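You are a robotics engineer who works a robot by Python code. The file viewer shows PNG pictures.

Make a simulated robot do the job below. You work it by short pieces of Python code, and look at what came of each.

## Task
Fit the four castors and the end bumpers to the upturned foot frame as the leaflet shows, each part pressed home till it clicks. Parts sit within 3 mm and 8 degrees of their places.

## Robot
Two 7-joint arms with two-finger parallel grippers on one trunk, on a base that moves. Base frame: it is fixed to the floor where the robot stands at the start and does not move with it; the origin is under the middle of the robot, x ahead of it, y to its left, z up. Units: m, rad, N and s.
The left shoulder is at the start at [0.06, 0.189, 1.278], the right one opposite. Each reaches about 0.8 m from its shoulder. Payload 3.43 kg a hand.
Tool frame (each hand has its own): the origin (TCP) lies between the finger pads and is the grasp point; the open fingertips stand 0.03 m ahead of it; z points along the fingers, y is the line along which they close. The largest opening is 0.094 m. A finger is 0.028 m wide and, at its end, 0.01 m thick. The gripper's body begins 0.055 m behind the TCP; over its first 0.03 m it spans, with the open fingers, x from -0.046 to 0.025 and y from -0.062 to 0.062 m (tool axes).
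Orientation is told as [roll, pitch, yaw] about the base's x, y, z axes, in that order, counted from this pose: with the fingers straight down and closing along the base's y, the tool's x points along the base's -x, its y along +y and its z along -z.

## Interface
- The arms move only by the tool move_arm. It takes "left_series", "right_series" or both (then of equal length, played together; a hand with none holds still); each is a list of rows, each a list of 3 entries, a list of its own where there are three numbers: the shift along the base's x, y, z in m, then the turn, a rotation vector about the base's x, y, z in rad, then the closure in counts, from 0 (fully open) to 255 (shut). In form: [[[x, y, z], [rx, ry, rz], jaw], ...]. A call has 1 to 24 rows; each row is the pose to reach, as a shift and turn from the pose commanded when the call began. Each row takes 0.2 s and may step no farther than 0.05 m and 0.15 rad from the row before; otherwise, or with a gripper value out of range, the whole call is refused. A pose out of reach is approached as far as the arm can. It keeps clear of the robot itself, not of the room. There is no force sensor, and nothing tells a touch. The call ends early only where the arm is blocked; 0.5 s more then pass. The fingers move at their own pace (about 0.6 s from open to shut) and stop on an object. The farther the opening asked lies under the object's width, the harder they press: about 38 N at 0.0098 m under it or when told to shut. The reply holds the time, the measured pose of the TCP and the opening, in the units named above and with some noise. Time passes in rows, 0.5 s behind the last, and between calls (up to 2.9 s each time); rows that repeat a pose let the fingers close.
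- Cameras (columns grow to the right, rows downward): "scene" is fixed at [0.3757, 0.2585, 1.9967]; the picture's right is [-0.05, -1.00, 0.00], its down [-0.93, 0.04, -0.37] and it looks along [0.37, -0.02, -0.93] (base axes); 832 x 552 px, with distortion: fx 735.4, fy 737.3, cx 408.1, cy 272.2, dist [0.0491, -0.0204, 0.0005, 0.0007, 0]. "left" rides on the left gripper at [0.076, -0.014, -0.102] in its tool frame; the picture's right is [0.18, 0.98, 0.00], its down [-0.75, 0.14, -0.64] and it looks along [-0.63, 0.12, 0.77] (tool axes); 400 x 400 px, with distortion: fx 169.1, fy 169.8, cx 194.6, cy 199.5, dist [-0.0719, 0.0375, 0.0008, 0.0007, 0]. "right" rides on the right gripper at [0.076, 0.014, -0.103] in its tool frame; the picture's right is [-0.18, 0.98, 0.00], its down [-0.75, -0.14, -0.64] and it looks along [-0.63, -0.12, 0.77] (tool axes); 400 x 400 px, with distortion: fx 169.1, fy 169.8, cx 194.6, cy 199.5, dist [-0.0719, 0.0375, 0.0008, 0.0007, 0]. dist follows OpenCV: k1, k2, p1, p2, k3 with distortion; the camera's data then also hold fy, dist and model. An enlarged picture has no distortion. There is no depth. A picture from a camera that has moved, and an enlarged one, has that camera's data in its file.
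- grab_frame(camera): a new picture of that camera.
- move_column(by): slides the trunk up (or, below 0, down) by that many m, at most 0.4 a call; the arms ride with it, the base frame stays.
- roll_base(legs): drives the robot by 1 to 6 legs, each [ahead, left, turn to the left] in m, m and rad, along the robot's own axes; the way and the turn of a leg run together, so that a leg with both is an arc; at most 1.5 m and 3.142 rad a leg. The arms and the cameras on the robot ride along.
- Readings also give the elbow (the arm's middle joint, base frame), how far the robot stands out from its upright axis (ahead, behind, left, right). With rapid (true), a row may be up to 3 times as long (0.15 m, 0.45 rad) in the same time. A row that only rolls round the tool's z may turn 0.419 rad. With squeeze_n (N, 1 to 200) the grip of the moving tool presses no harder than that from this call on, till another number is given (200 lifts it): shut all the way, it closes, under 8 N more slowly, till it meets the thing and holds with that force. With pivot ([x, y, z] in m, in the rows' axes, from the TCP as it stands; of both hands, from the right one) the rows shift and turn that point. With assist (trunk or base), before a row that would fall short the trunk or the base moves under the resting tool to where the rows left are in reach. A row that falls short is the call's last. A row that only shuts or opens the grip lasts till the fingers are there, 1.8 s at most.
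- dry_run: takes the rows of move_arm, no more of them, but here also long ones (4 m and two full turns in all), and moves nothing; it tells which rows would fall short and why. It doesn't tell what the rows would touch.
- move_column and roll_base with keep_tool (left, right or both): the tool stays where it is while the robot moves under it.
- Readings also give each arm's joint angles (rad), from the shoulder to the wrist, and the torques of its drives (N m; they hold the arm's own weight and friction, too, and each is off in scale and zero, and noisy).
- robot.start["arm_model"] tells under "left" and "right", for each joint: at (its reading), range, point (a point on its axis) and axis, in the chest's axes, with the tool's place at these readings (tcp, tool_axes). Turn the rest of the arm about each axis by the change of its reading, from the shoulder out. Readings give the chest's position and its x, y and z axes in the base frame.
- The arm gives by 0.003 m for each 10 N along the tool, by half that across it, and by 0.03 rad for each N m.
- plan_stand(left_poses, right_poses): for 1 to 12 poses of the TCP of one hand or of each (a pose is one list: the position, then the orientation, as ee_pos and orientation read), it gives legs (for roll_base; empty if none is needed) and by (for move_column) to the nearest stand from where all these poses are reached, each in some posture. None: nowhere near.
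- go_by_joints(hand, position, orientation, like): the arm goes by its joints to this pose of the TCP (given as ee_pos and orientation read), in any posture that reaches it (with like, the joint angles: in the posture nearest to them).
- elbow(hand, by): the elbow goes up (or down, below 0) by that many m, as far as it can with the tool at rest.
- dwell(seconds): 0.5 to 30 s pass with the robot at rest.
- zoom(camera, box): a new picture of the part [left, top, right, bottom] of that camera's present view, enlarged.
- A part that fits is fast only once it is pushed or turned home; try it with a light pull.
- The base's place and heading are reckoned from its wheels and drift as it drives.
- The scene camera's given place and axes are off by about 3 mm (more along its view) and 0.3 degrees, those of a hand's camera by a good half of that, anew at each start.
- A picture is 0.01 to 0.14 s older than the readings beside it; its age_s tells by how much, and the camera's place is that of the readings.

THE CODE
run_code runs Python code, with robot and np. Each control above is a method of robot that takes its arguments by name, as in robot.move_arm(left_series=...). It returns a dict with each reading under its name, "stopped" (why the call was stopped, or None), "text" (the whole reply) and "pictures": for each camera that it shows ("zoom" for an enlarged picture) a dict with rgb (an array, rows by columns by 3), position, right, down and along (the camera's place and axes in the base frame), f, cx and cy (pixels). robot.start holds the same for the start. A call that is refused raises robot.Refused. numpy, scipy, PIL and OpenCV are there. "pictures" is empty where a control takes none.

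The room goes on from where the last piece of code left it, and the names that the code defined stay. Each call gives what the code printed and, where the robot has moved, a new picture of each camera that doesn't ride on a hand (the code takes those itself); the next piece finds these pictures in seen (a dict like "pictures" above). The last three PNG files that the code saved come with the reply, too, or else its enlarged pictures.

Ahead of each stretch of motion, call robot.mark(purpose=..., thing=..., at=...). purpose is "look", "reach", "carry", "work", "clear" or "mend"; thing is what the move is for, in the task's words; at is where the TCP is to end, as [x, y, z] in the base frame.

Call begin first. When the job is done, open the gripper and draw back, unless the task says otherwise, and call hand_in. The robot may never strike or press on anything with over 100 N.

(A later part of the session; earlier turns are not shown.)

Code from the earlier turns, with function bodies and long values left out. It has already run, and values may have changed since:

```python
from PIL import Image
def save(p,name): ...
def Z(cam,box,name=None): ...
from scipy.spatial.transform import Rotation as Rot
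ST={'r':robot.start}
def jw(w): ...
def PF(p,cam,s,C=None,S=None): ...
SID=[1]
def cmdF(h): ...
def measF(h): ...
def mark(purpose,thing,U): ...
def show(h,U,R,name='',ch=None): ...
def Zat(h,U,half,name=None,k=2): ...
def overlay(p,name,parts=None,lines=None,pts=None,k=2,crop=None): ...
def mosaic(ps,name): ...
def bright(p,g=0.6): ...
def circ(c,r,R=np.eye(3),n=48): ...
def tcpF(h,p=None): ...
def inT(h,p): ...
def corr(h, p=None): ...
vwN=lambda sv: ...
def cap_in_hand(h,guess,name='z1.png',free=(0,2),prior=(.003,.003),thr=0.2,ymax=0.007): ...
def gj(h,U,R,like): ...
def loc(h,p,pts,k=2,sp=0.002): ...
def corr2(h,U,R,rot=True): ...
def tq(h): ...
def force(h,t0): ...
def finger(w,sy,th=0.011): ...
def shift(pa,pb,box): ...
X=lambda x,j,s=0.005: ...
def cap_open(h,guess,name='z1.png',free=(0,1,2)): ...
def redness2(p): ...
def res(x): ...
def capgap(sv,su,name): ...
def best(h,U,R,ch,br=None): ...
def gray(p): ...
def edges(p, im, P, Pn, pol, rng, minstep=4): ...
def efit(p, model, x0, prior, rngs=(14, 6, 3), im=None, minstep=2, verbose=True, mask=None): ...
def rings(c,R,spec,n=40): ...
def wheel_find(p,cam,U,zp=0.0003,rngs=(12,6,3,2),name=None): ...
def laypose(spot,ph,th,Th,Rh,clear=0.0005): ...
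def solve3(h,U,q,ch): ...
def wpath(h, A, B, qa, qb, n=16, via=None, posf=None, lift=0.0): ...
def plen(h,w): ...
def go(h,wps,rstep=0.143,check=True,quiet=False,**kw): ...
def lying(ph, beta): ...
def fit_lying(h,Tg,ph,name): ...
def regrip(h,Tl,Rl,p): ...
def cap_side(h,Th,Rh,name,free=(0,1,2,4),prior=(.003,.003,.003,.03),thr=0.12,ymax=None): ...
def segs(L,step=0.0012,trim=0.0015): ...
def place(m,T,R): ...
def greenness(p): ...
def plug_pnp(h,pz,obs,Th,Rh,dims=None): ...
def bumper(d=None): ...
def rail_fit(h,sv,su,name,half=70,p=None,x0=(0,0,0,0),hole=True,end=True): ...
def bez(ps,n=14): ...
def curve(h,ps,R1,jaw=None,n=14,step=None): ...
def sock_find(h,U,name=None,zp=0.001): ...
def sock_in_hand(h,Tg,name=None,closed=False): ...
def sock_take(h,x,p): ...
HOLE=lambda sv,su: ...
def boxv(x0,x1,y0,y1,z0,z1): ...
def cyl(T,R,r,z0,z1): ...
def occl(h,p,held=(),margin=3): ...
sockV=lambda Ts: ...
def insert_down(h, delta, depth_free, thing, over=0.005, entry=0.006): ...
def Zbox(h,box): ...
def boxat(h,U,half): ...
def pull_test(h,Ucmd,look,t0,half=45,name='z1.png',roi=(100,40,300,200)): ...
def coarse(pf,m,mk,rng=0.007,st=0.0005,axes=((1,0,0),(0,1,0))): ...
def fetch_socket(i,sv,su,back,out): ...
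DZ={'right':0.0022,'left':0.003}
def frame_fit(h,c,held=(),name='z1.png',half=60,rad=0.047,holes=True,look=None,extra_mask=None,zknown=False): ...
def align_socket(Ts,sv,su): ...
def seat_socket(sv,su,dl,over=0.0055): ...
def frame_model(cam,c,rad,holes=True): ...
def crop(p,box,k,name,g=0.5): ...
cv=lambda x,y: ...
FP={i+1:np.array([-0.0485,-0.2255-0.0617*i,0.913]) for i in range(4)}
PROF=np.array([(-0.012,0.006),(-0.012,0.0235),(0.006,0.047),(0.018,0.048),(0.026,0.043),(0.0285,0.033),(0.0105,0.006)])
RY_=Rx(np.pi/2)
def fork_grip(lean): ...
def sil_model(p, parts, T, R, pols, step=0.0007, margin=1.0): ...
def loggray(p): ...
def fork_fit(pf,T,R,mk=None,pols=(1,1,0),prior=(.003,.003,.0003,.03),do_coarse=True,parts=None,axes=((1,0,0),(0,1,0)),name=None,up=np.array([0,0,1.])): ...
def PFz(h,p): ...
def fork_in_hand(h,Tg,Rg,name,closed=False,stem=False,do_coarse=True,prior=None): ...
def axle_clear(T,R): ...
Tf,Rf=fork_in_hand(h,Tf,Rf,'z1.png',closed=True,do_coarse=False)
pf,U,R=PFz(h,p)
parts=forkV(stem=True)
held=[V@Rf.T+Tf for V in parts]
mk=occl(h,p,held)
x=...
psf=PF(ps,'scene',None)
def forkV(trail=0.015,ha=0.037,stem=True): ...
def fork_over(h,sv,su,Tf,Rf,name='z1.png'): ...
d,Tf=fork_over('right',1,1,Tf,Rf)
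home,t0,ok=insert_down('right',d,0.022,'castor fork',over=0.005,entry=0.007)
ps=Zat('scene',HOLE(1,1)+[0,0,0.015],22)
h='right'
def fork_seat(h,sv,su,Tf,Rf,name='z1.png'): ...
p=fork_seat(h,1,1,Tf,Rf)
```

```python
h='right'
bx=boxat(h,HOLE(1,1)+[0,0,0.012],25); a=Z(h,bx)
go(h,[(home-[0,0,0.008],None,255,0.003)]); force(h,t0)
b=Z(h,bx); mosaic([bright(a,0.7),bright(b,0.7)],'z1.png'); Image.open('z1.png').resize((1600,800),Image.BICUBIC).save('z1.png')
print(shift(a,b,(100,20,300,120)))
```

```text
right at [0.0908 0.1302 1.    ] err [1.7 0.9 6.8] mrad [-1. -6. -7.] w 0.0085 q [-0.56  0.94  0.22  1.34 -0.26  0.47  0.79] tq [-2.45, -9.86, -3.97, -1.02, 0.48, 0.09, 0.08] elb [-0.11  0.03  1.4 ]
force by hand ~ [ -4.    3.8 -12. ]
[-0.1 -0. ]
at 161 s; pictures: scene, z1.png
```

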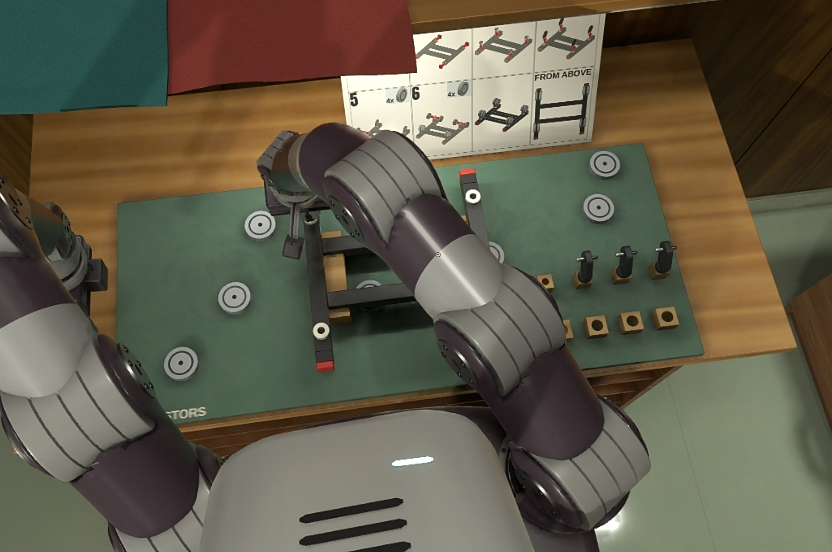

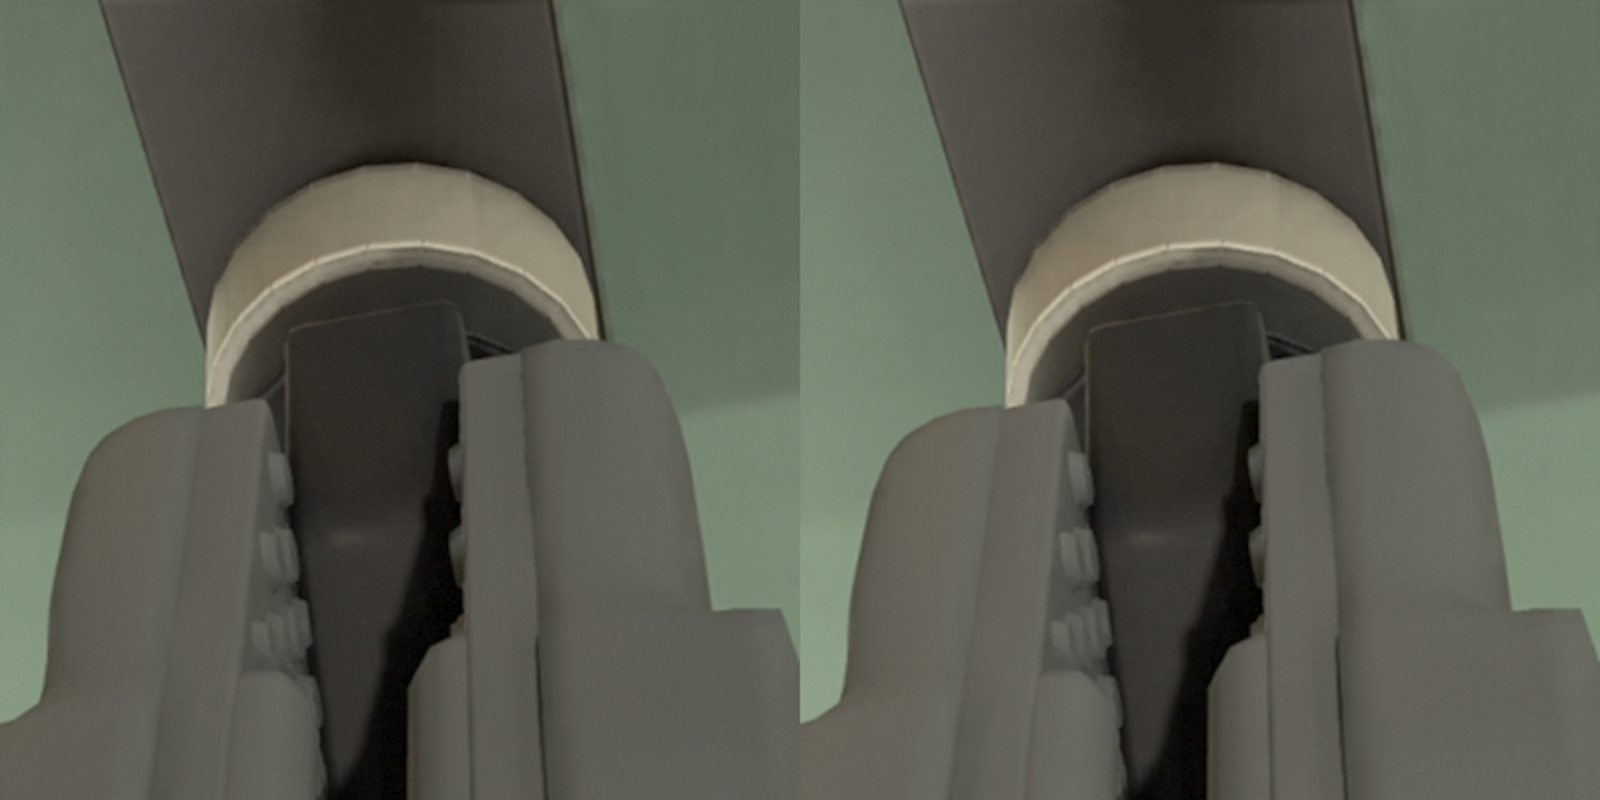

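```python
h='right'
F=pull_test(h,home+[0.0005,0,0.002],HOLE(1,1)+[0,0,0.012],t0,half=25,roi=(100,20,300,120))
Image.open('z1.png').resize((1600,800),Image.BICUBIC).save('z1.png')
```

```text
right at [0.0898 0.1303 1.0017] err [ 0.2  1.  -1.5] mrad [  2. -15.  -4.] w 0.0085 q [-0.57  0.92  0.23  1.36 -0.28  0.45  0.82] tq [-1.27, -19.56, -10.1, -4.24, 0.17, 0.22, -0.08] elb [-0.12  0.03  1.4 ]
force by hand ~ [-6.   0.3  8.2]
hand moved mm [-1.   0.1  1.7] picture shift px [0.3 0.1]
at 162 s; pictures: scene, z1.png
```

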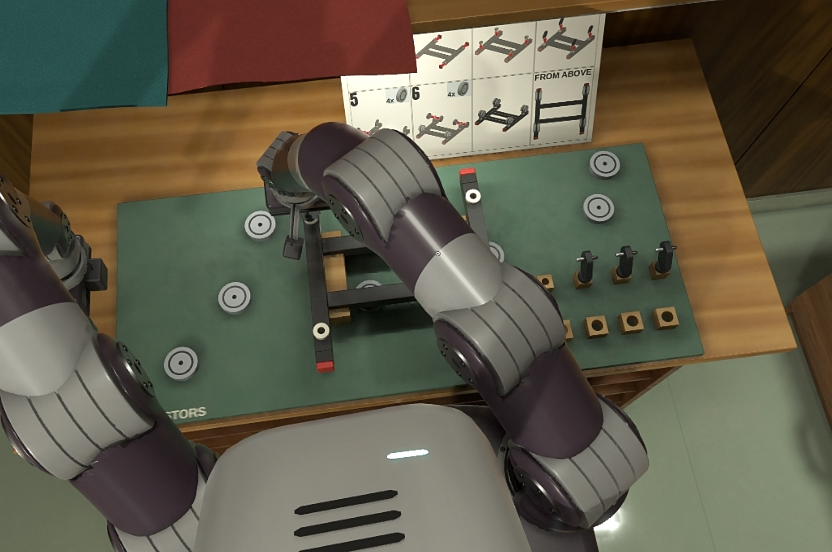

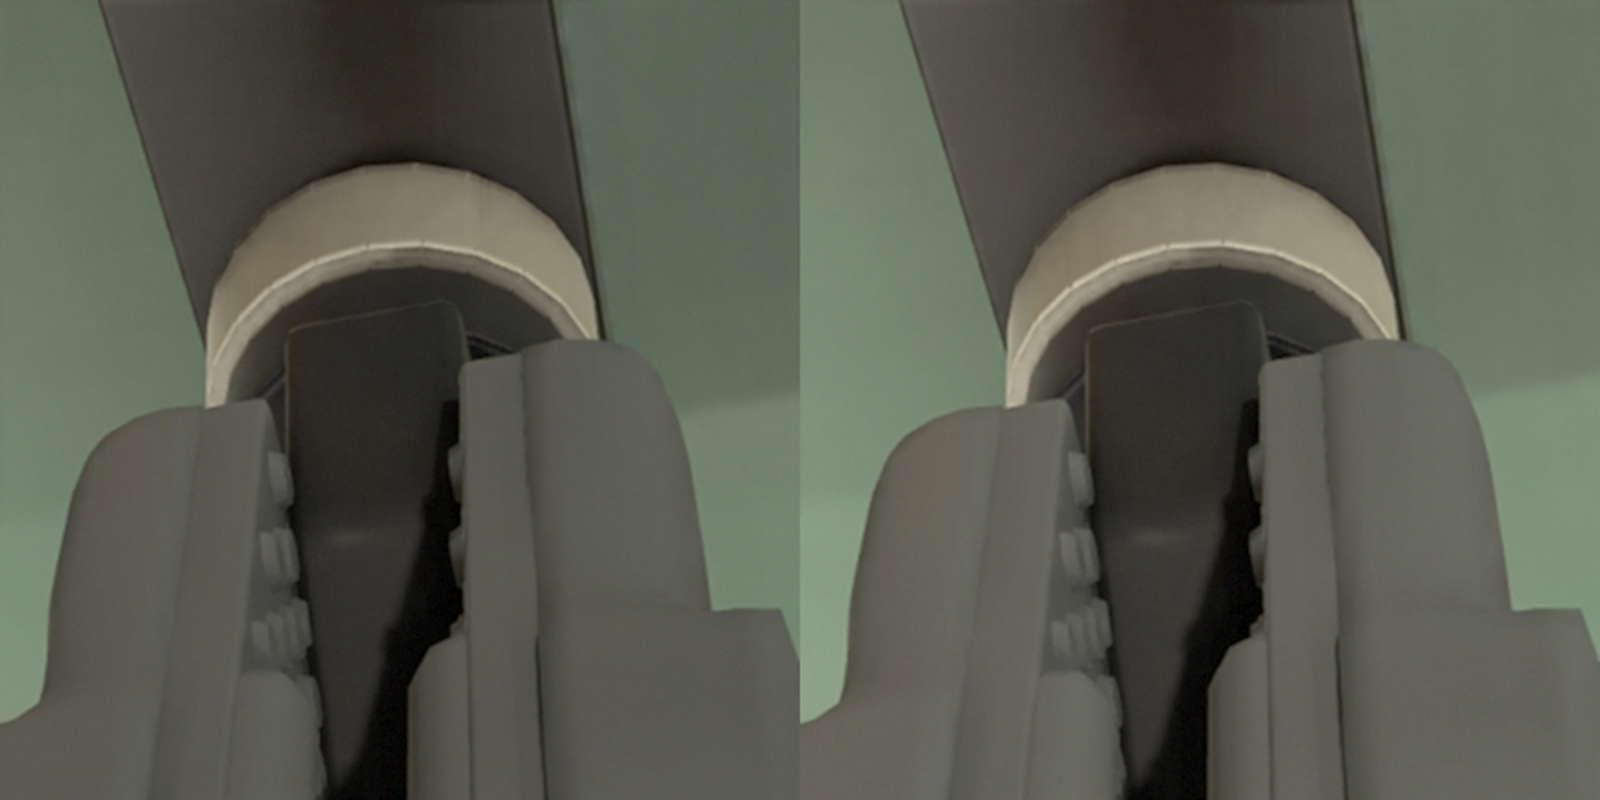

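```python
h='right'
RV0,OV0=fork_grip(0); print(OV0, FP)
def to_fork(h,i,neutral,back=(-0.03,0,0.03),off=np.array([0.003,0.0015,0])):
    g=np.array(FP[i])+off+OV0-[0,0,DZ[h]]
    mark('clear','castor fork',neutral+back)
    go(h,[(neutral,None,255,0.01),(None,None,jw(0.03))],quiet=True)
    mark('reach','castor fork',g)
    a=neutral+back; top=g+[0,0,0.035]
    P=bez([neutral,neutral+np.array(back)*1.5,a+[-0.02,-0.03,0.015],top+[0,0.06,0.04],top+[0,0,0.035],top],16)
    U0,Ra=cmdF(h); rv=Rot.from_matrix(RV0@Ra.T).as_rotvec()
    wps=[(p_,Rot.from_rotvec(rv*np.clip((k-2)/9,0,1)).as_matrix()@Ra,jw(0.03) if k<3 else jw(0.042),0.02 if k<2 else 0.042) for k,p_ in enumerate(P)]+[(g,RV0,jw(0.042),0.02)]
    return g,wps
neutral=home+[0.001,0,-0.0025]
a=neutral+np.array([-0.03,0,0.03]); g=np.array(FP[2])+[0.003,0.0015,0]+OV0-[0,0,DZ[h]]; top=g+[0,0,0.035]
for p_ in bez([neutral,neutral+np.array([-0.03,0,0.03])*1.5,a+[-0.02,-0.03,0.015],top+[0,0.06,0.04],top+[0,0,0.035],top],16): print(np.round(p_,3), np.round(p_-neutral,3))
show(h,g,RV0,'fork2')
```

```text
[-0.0045  0.      0.0537] {1: array([-0.0485, -0.2255,  0.913 ]), 2: array([-0.0485, -0.2872,  0.913 ]), 3: array([-0.0485, -0.3489,  0.913 ]), 4: array([-0.0485, -0.4106,  0.913 ])}
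[0.077 0.127 1.011] [-0.013 -0.002  0.012]
[0.066 0.12  1.021] [-0.024 -0.009  0.022]
[0.055 0.106 1.028] [-0.035 -0.023  0.029]
[0.045 0.084 1.033] [-0.045 -0.046  0.034]
[0.033 0.054 1.036] [-0.057 -0.076  0.037]
[0.021 0.017 1.038] [-0.069 -0.112  0.039]
[ 0.009 -0.024  1.038] [-0.081 -0.154  0.04 ]
[-0.003 -0.069  1.038] [-0.093 -0.198  0.039]
[-0.014 -0.114  1.037] [-0.104 -0.243  0.038]
[-0.025 -0.157  1.035] [-0.115 -0.286  0.036]
[-0.033 -0.196  1.032] [-0.124 -0.326  0.034]
[-0.041 -0.23   1.028] [-0.131 -0.359  0.03 ]
[-0.046 -0.255  1.023] [-0.136 -0.385  0.025]
[-0.049 -0.273  1.017] [-0.139 -0.402  0.018]
[-0.05  -0.283  1.009] [-0.14  -0.412  0.011]
[-0.05  -0.286  1.   ] [-0.14  -0.415  0.001]
fork2 right 10
    [ 0.49  0.07  1.63  0.84  0.    0.59 -0.48] al 2.55 m 0.03 e 0.0002 0.000
    [ 0.49  0.23  1.29  1.18  0.    0.44 -0.49] al 2.70 m 0.37 e 0.0002 0.000
    [ 0.49  0.46  0.87  1.52  0.    0.29 -0.49] al 2.85 m 0.67 e 0.0002 0.000
    [ 0.49  0.84  0.17  1.99  0.01  0.14 -0.49] al 3.00 m 0.58 e 0.0002 0.000
at 162 s; pictures: none, as the robot has not moved
```

```python
h='right'
g,wps=to_fork(h,2,neutral)
go(h,wps)
Tg=RV0.T@(-OV0); 
Tf,Rf=fork_in_hand(h,Tg,RV0.T,'z1.png'); print(Tg,Tf,np.round(Rot.from_matrix(RV0@Rf).as_rotvec()*1000))
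ps=Zat('scene',HOLE(1,1)+[0,0,0.025],28); psf=PF(ps,'scene',None)
overlay(bright(psf,0.6),'z2.png',[V+HOLE(1,1)+[0,0,0.008] for V in forkV(stem=False)],lines=[circ(HOLE(1,1)+[0,0,0.008],0.012)],k=1)
```

```text
right at [-0.0499 -0.2847  0.966 ] err [0.1 1.  1.5] mrad [-2. -3.  1.] w 0.0417 q [ 0.48  0.68  0.46  1.82  0.01  0.18 -0.5 ] tq [0.27, -12.84, -6.6, -1.81, -0.06, 0.0, -0.04] elb [-0.13 -0.25  1.43]
efit d [-0.09 -0.02  0.24  0.18] n 170 / 196 med px 0.26
[-0.0045  0.      0.0537] [-0.0038 -0.0008  0.0546] [0. 0. 3.]
at 167 s; pictures: scene, z1.png, z2.png
```

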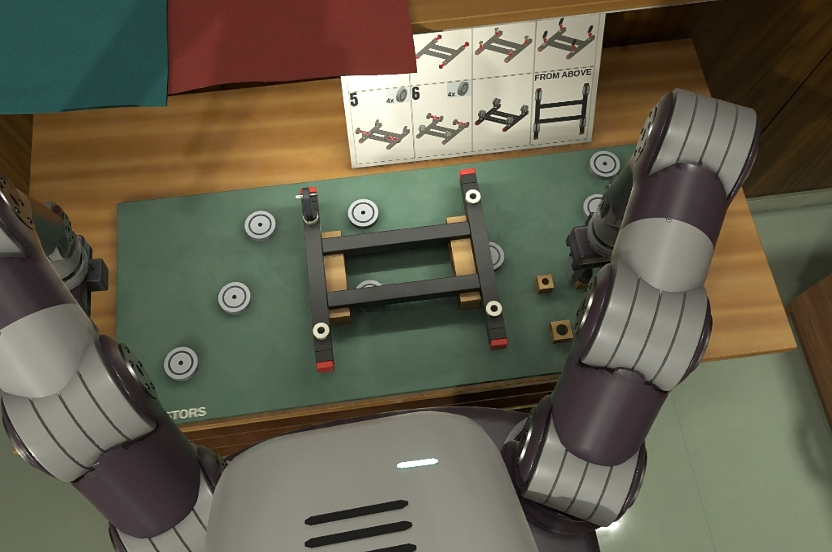

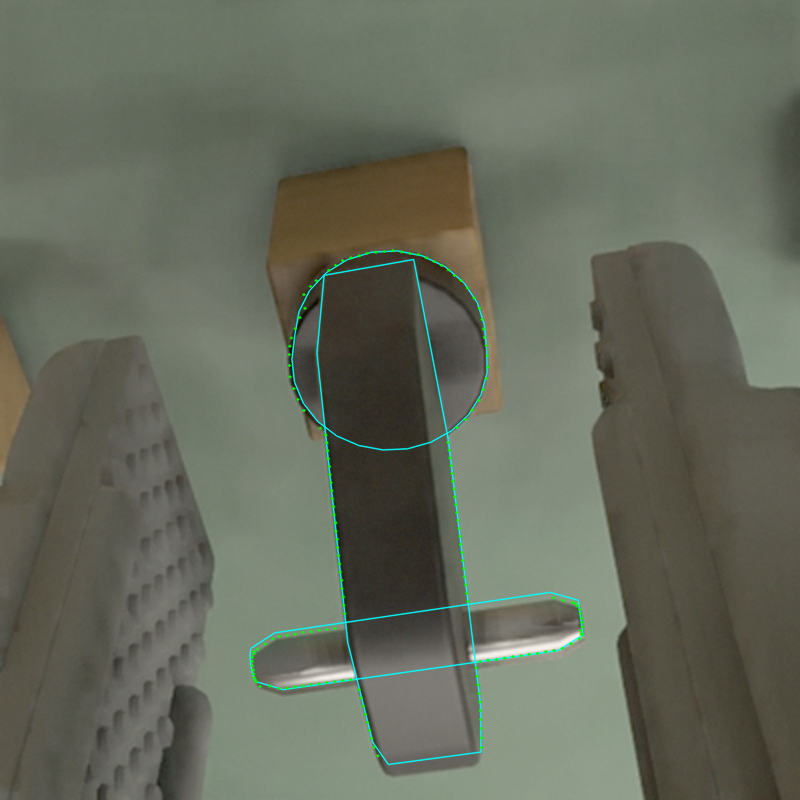

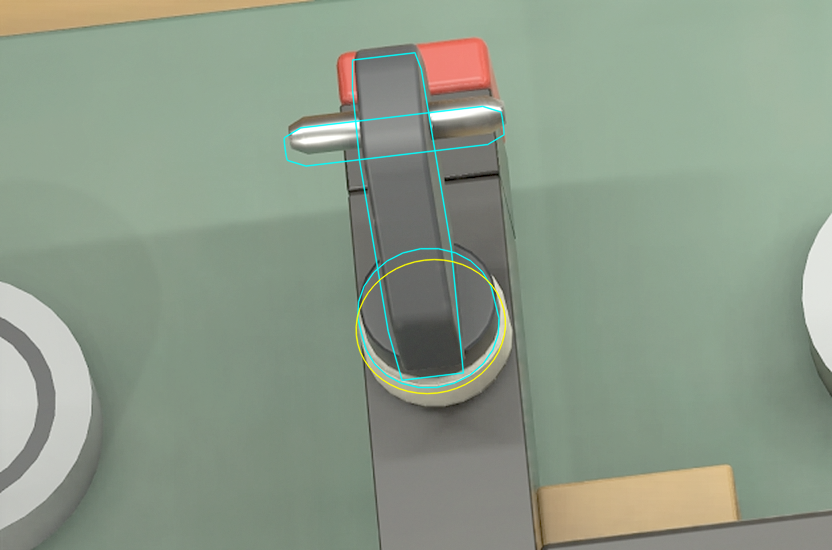

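```python
h='right'
def take_fork(h,Tf,sv,su,via_up=0.045):
    U0,Ra=cmdF(h); d=Ra@np.array([Tf[0]+0.0052,Tf[1]+0.0003,0]); print('shift',d)
    mark('reach','castor fork',U0+d)
    go(h,[(U0+d,None,jw(0.036)),(None,None,255)]); w=ST['r'][h+'_gripper_width']
    if not 0.0065<w<0.0105: raise RuntimeError('width %f'%w)
    U0=U0+d; T=np.array([-0.0052,-0.0003,Tf[2]])
    hov=HOLE(sv,su)+[0.003,0.0,0.008]-Ra@T-[0,0,DZ[h]]+[0,0,0.031]
    mark('carry','castor fork',hov); dd=hov-U0; dd[2]=0; e=dd/np.linalg.norm(dd)
    P=bez([U0+[0,0,0.027],U0+[0,0,0.085],U0+[0,0,0.085]+dd*0.15,hov-dd*0.4+[0,0,0.012],hov-e*0.02+[0,0,0.004],hov],16)
    go(h,[(U0+[0,0,0.027],Ra,255,0.016)]+[(p_,None,255,0.04) for p_ in P])
    return T
Tf=take_fork(h,Tf,-1,1); Rf=RV0.T
d,Tf=fork_over(h,-1,1,Tf,Rf)
```

```text
shift [-0.0014 -0.0005 -0.    ]
right at [-0.0516 -0.285   0.9666] err [-0.2  1.2  2.1] mrad [-2. -3.  1.] w 0.009 q [ 0.49  0.68  0.46  1.82  0.01  0.18 -0.5 ] tq [0.75, -12.04, -6.07, -1.49, -0.02, 0.11, -0.06] elb [-0.13 -0.25  1.43]
right at [ 0.0921 -0.1287  1.0363] err [-0.7  1.  -0.1] mrad [-2. -1.  1.] w 0.0089 q [ 0.01  0.76  0.25  1.52  0.    0.62 -0.01] tq [0.47, -14.52, -8.57, -4.23, -0.11, 0.05, 0.01] elb [-0.09 -0.13  1.44]
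efit d [ 0.02  0.   -0.01 -0.01] n 22 / 71 med px 0.93
efit d [ 0.78 -1.16  0.11] n 51 / 80 med px 0.22
in hand [-0.0044 -0.0005  0.0546] socket [ 0.0978 -0.1302  0.9531] delta [ 0.0001  0.0006 -0.0309] tilt [ 3. -3. -1.]
at 171 s; pictures: scene, z1.png
```

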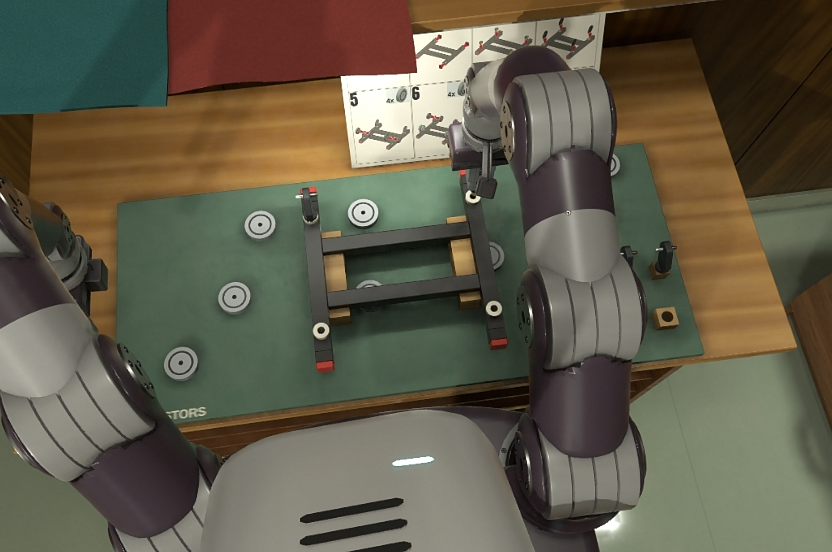

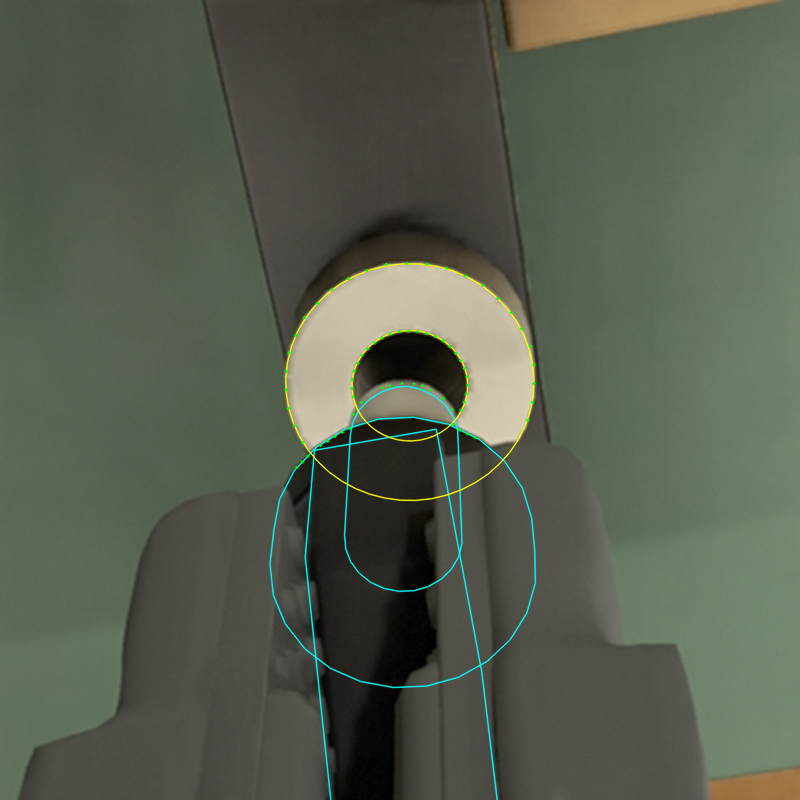

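```python
h='right'
home,t0,ok=insert_down(h,d,0.022,'castor fork',over=0.007,entry=0.007)
print(ok,home)
p=fork_seat(h,-1,1,Tf,Rf)
```

```text
right at [ 0.0941 -0.1286  1.023 ] err [1.1 0.5 2.5] mrad [-0. -6. -0.] w 0.0089 q [ 0.01  0.78  0.26  1.51 -0.    0.58 -0.  ] tq [-0.49, -13.51, -6.49, -2.23, 0.05, 0.51, -0.01] elb [-0.09 -0.13  1.43]
force by hand ~ [-3.   1.9 -2.4]
right at [ 0.0936 -0.1303  1.0027] err [ 0.7 -1.2  4.2] mrad [ -2. -12.   1.] w 0.0088 q [ 0.01  0.83  0.28  1.48  0.    0.54 -0.01] tq [-1.27, -12.15, -5.41, -1.99, 0.36, 0.22, -0.03] elb [-0.08 -0.13  1.42]
force by hand ~ [-1.6  4.1 -6.5]
True [ 0.0929 -0.1291  1.0055]
efit d [ 0.18  0.04 -0.4   0.  ] n 23 / 81 med px 0.18
in hand moved [ 0.31  0.11 -0.9 ]
at 173 s; pictures: scene, z1.png
```

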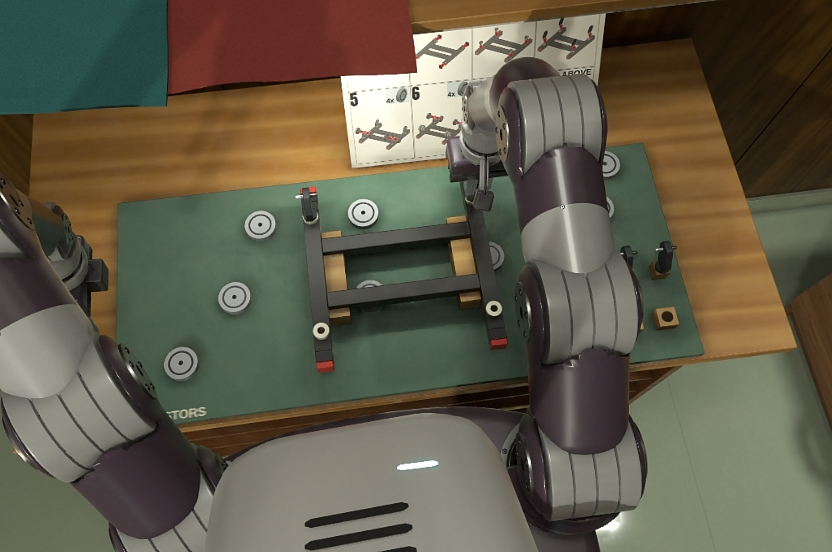

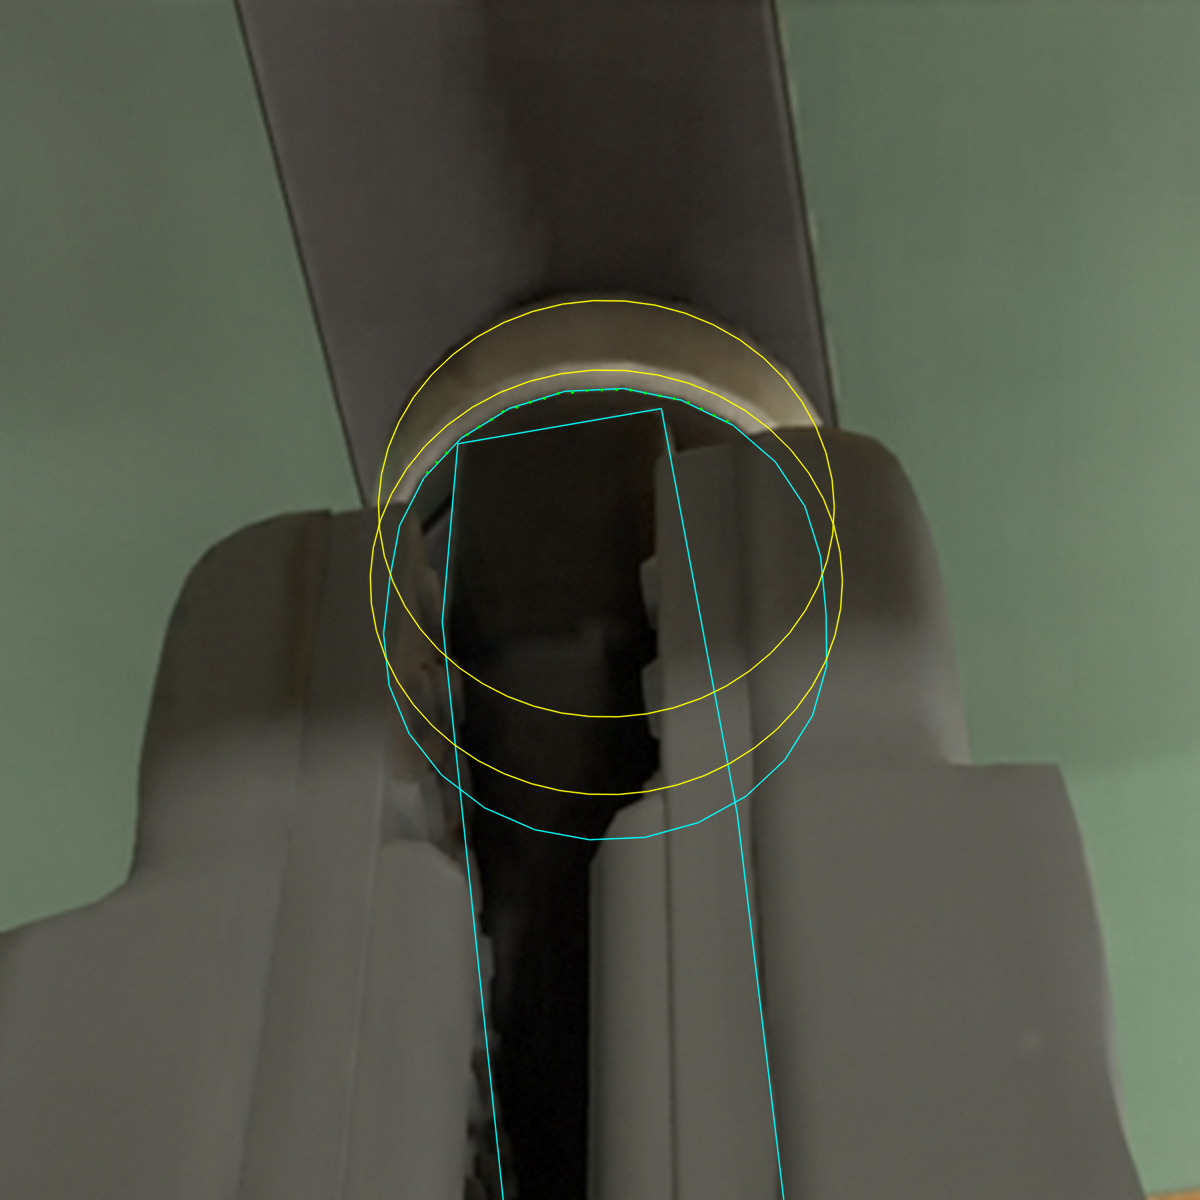

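```python
h='right'
F=pull_test(h,home+[0.0,0,0.001],HOLE(-1,1)+[0,0,0.012],t0,half=25,roi=(100,20,300,110))
Image.open('z1.png').resize((1600,800),Image.BICUBIC).save('z1.png')
```

```text
right at [ 0.0939 -0.1307  1.0048] err [ 0.9 -1.6 -1.7] mrad [ -5. -12.  -1.] w 0.0088 q [ 0.01  0.81  0.28  1.49 -0.01  0.54  0.  ] tq [-0.12, -18.35, -10.24, -4.13, -0.04, 0.63, -0.03] elb [-0.08 -0.13  1.43]
force by hand ~ [-3.5  1.2  9.4]
hand moved mm [ 0.3 -0.4  2.1] picture shift px [-0.6  0.3]
at 174 s; pictures: scene, z1.png
```

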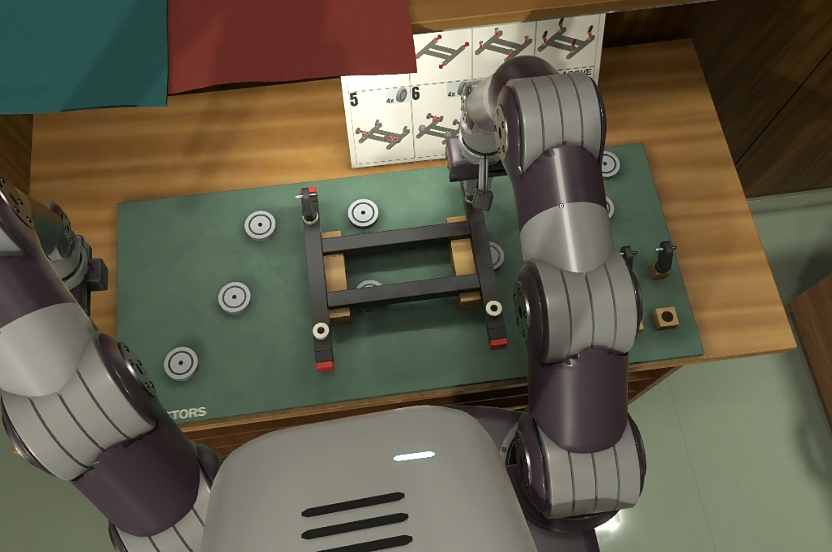

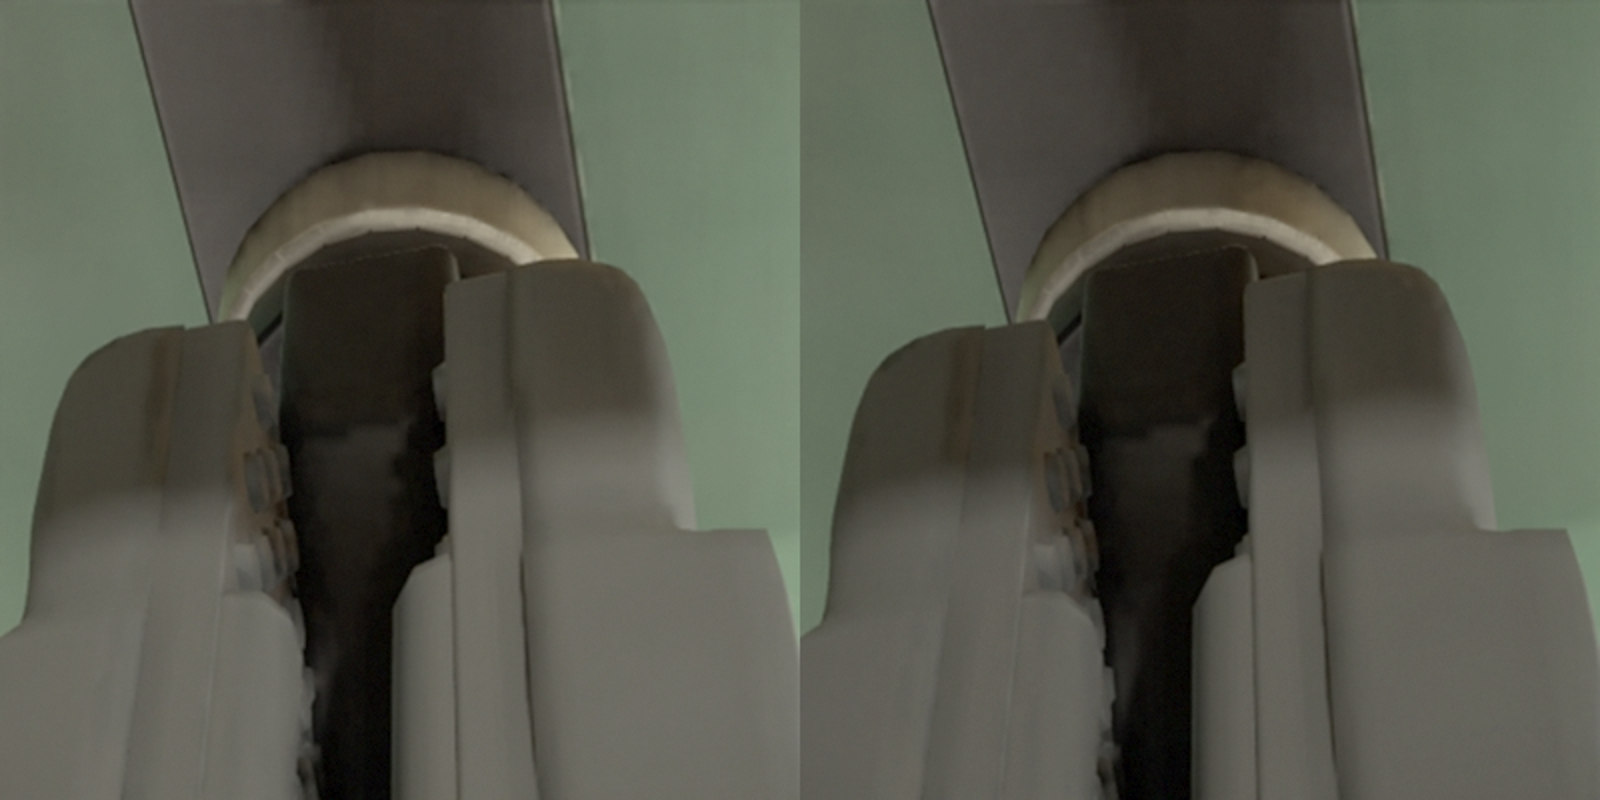

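```python
h='right'
neutral=home+[0.0005,-0.0005,-0.004]
g,wps=to_fork(h,3,neutral,off=np.array([0.0018,0.001,0]))
go(h,wps)
Tf,Rf=fork_in_hand(h,np.array([-0.0052,0,0.0545]),RV0.T,'z1.png'); print(Tf,np.round(Rot.from_matrix(RV0@Rf).as_rotvec()*1000))
ps=Zat('scene',HOLE(-1,1)+[0,0,0.025],28); psf=PF(ps,'scene',None)
overlay(bright(psf,0.6),'z2.png',[V+HOLE(-1,1)+[0,0,0.008] for V in forkV(stem=False)],lines=[circ(HOLE(-1,1)+[0,0,0.008],0.012)],k=1)
show(h,HOLE(1,-1)+[0,0,0.06],RV0,'LN'); show(h,HOLE(-1,-1)+[0,0,0.06],RV0,'RN')
```

```text
right at [-0.0505 -0.3484  0.966 ] err [ 0.7 -0.5  1.5] mrad [ 2.  1. -0.] w 0.0418 q [ 0.63  0.75  0.43  1.68  0.01  0.28 -0.64] tq [0.35, -13.3, -7.21, -2.44, -0.05, 0.05, -0.02] elb [-0.14 -0.28  1.42]
efit d [-0.03  0.    0.02 -0.12] n 190 / 198 med px 0.36
[-0.0042  0.0002  0.0544] [0. 0. 5.]
LN right 10
    [-0.78  0.02  1.65  0.73 -0.    0.74  0.78] al 2.40 m 0.01 e 0.0001 0.000
    [-0.78  0.16  1.31  1.08 -0.    0.59  0.78] al 2.55 m 0.35 e 0.0001 0.000
    [-0.78  0.37  0.9   1.43 -0.    0.44  0.78] al 2.70 m 0.52 e 0.0001 0.000
    [-0.78  0.73  0.22  1.9  -0.    0.29  0.78] al 2.85 m 0.67 e 0.0001 0.000
RN right 11
    [ 0.01 -0.31  1.6   1.41 -0.    0.44 -0.01] al 2.70 m 0.00 e 0.0001 0.000
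    [ 0.01 -0.07  1.28  1.64 -0.    0.29 -0.01] al 2.85 m 0.24 e 0.0001 0.000
    [ 0.01  0.19  0.92  1.89 -0.01  0.14 -0.  ] al 3.00 m 0.51 e 0.0001 0.000
    [ 0.01  0.53  0.41  2.21  0.11 -0.01 -0.12] al 3.15 m 0.35 e 0.0000 0.000
    [ 0.01  0.7   0.12  2.38  0.02 -0.06 -0.02] al 3.20 m 0.18 e 0.0001 0.000
at 178 s; pictures: scene, z1.png, z2.png
```

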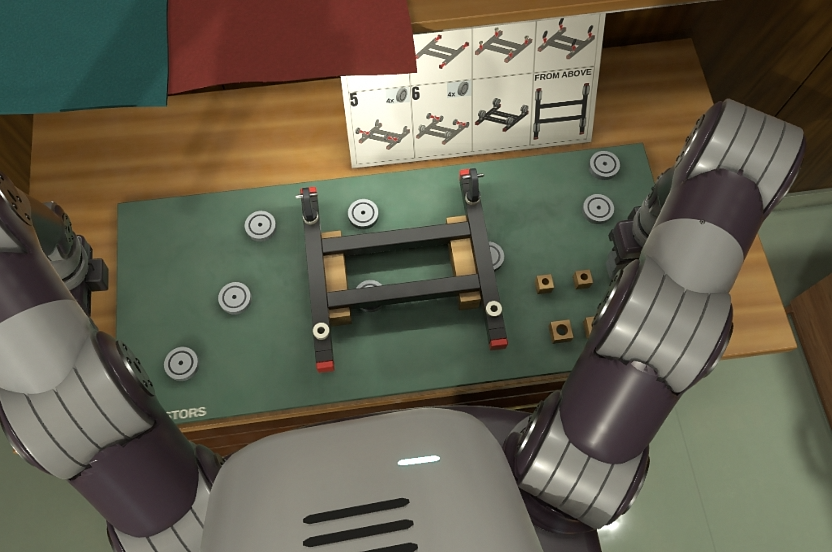

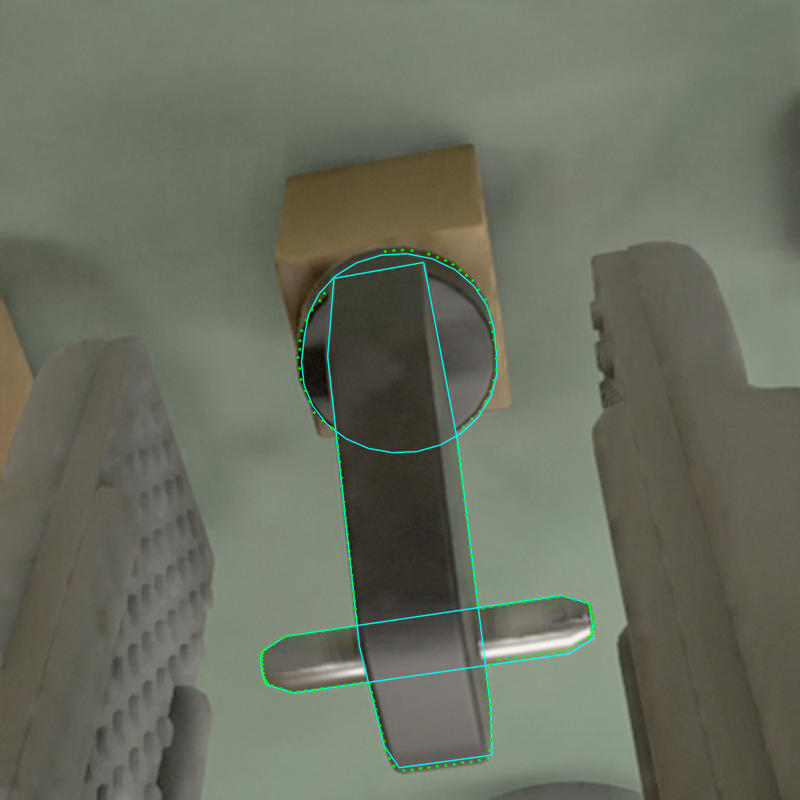

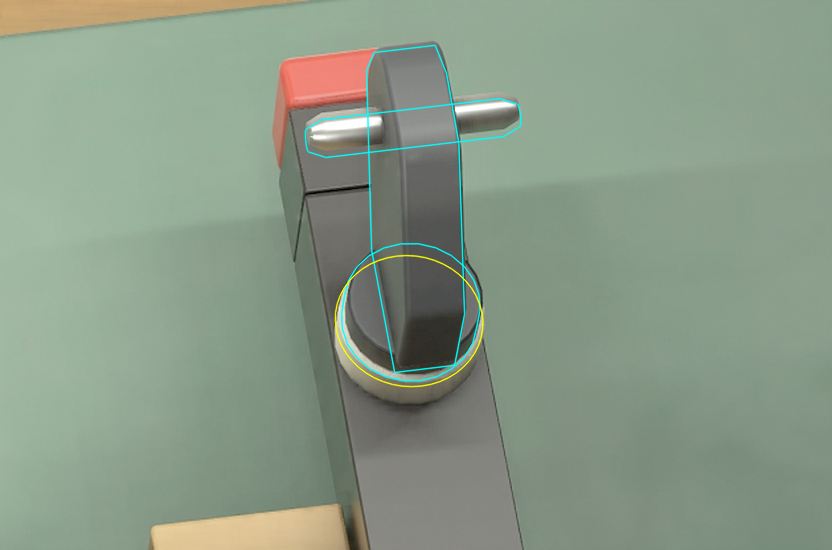

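```python
h='right'
Tf=take_fork(h,Tf,1,-1); Rf=RV0.T
d,Tf=fork_over(h,1,-1,Tf,Rf)
```

```text
shift [-0.001   0.0005 -0.    ]
right at [-0.0518 -0.348   0.9662] err [ 0.4 -0.6  1.7] mrad [4. 1. 1.] w 0.0087 q [ 0.63  0.74  0.43  1.68  0.    0.28 -0.64] tq [0.98, -13.62, -6.72, -1.93, -0.04, 0.12, -0.04] elb [-0.14 -0.28  1.42]
right at [-0.0965  0.1323  1.0371] err [0.7 2.  1. ] mrad [4. 1. 1.] w 0.0087 q [-0.78  0.52  0.42  1.8   0.    0.39  0.78] tq [0.05, -11.95, -7.43, -3.3, 0.01, 0.04, 0.01] elb [-0.19  0.03  1.48]
efit d [-0.02 -0.03 -0.01  0.  ] n 23 / 71 med px 0.36
efit d [2.03 0.97 0.02] n 51 / 80 med px 0.32
in hand [-0.0043 -0.0004  0.0543] socket [-0.091  0.132  0.953] delta [ 0.0006 -0.0011 -0.031 ] tilt [ 3. -3. -2.]
at 182 s; pictures: scene, z1.png
```

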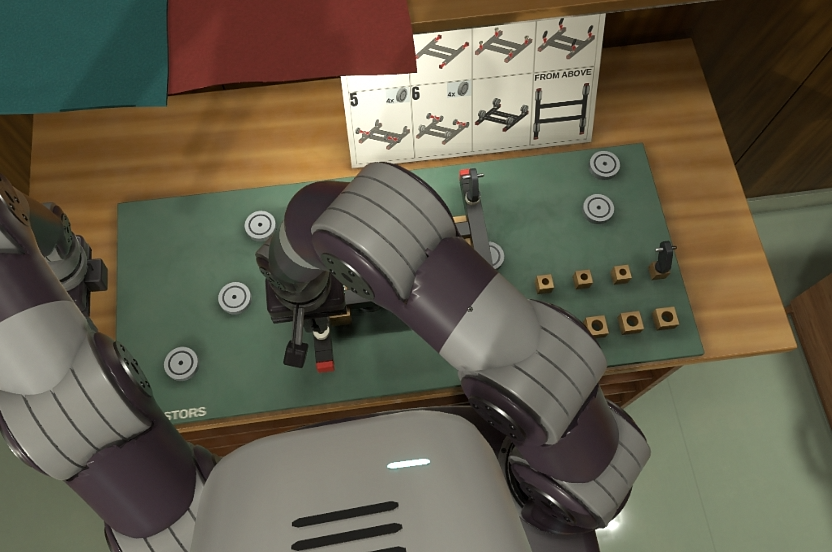

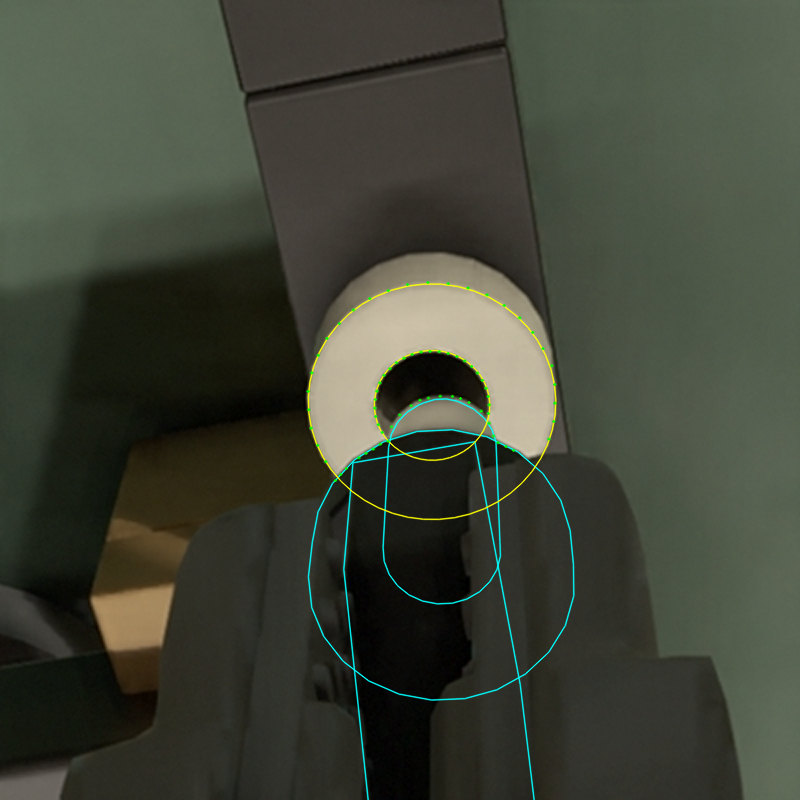

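```python
h='right'
home,t0,ok=insert_down(h,d,0.022,'castor fork',over=0.007,entry=0.007)
print(ok,home)
if ok:
    p=fork_seat(h,1,-1,Tf,Rf,'z2.png'); zc=measF(h)[0][2]-0.0013
    F=pull_test(h,np.r_[home[:2],zc+0.0042],HOLE(1,-1)+[0,0,0.012],t0,half=25,roi=(100,20,300,110))
    Image.open('z1.png').resize((1600,800),Image.BICUBIC).save('z1.png')
```

```text
right at [-0.0955  0.1312  1.022 ] err [1.1 2.  1.9] mrad [-1. -3. -3.] w 0.0087 q [-0.78  0.56  0.44  1.79 -0.01  0.35  0.79] tq [-0.59, -11.49, -6.67, -2.12, 0.2, 0.38, -0.05] elb [-0.19  0.04  1.47]
force by hand ~ [-2.9 -0.1 -0.3]
right at [-0.0954  0.1309  1.0029] err [1.2 1.7 4.8] mrad [-1. -1. -3.] w 0.0087 q [-0.78  0.61  0.45  1.76 -0.    0.32  0.78] tq [-1.14, -8.83, -4.76, -1.53, 0.17, -0.01, 0.0] elb [-0.18  0.05  1.45]
force by hand ~ [-2.6  1.8 -9.2]
True [-0.0966  0.1292  1.0051]
efit d [ 0.09  0.02 -0.21  0.01] n 23 / 81 med px 0.10
in hand moved [ 0.18 -0.   -0.5 ]
right at [-0.0971  0.1304  1.0071] err [-0.4  1.2  1.3] mrad [ 4. -8. -2.] w 0.0087 q [-0.78  0.59  0.45  1.77 -0.01  0.31  0.8 ] tq [-0.81, -11.59, -5.78, -1.17, 0.24, 0.89, -0.02] elb [-0.18  0.05  1.46]
force by hand ~ [-5.1 -1.4  1.4]
hand moved mm [-1.6 -0.4  4.2] picture shift px [ 0.6 -8.5]
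at 185 s; pictures: scene, z2.png, z1.png
```

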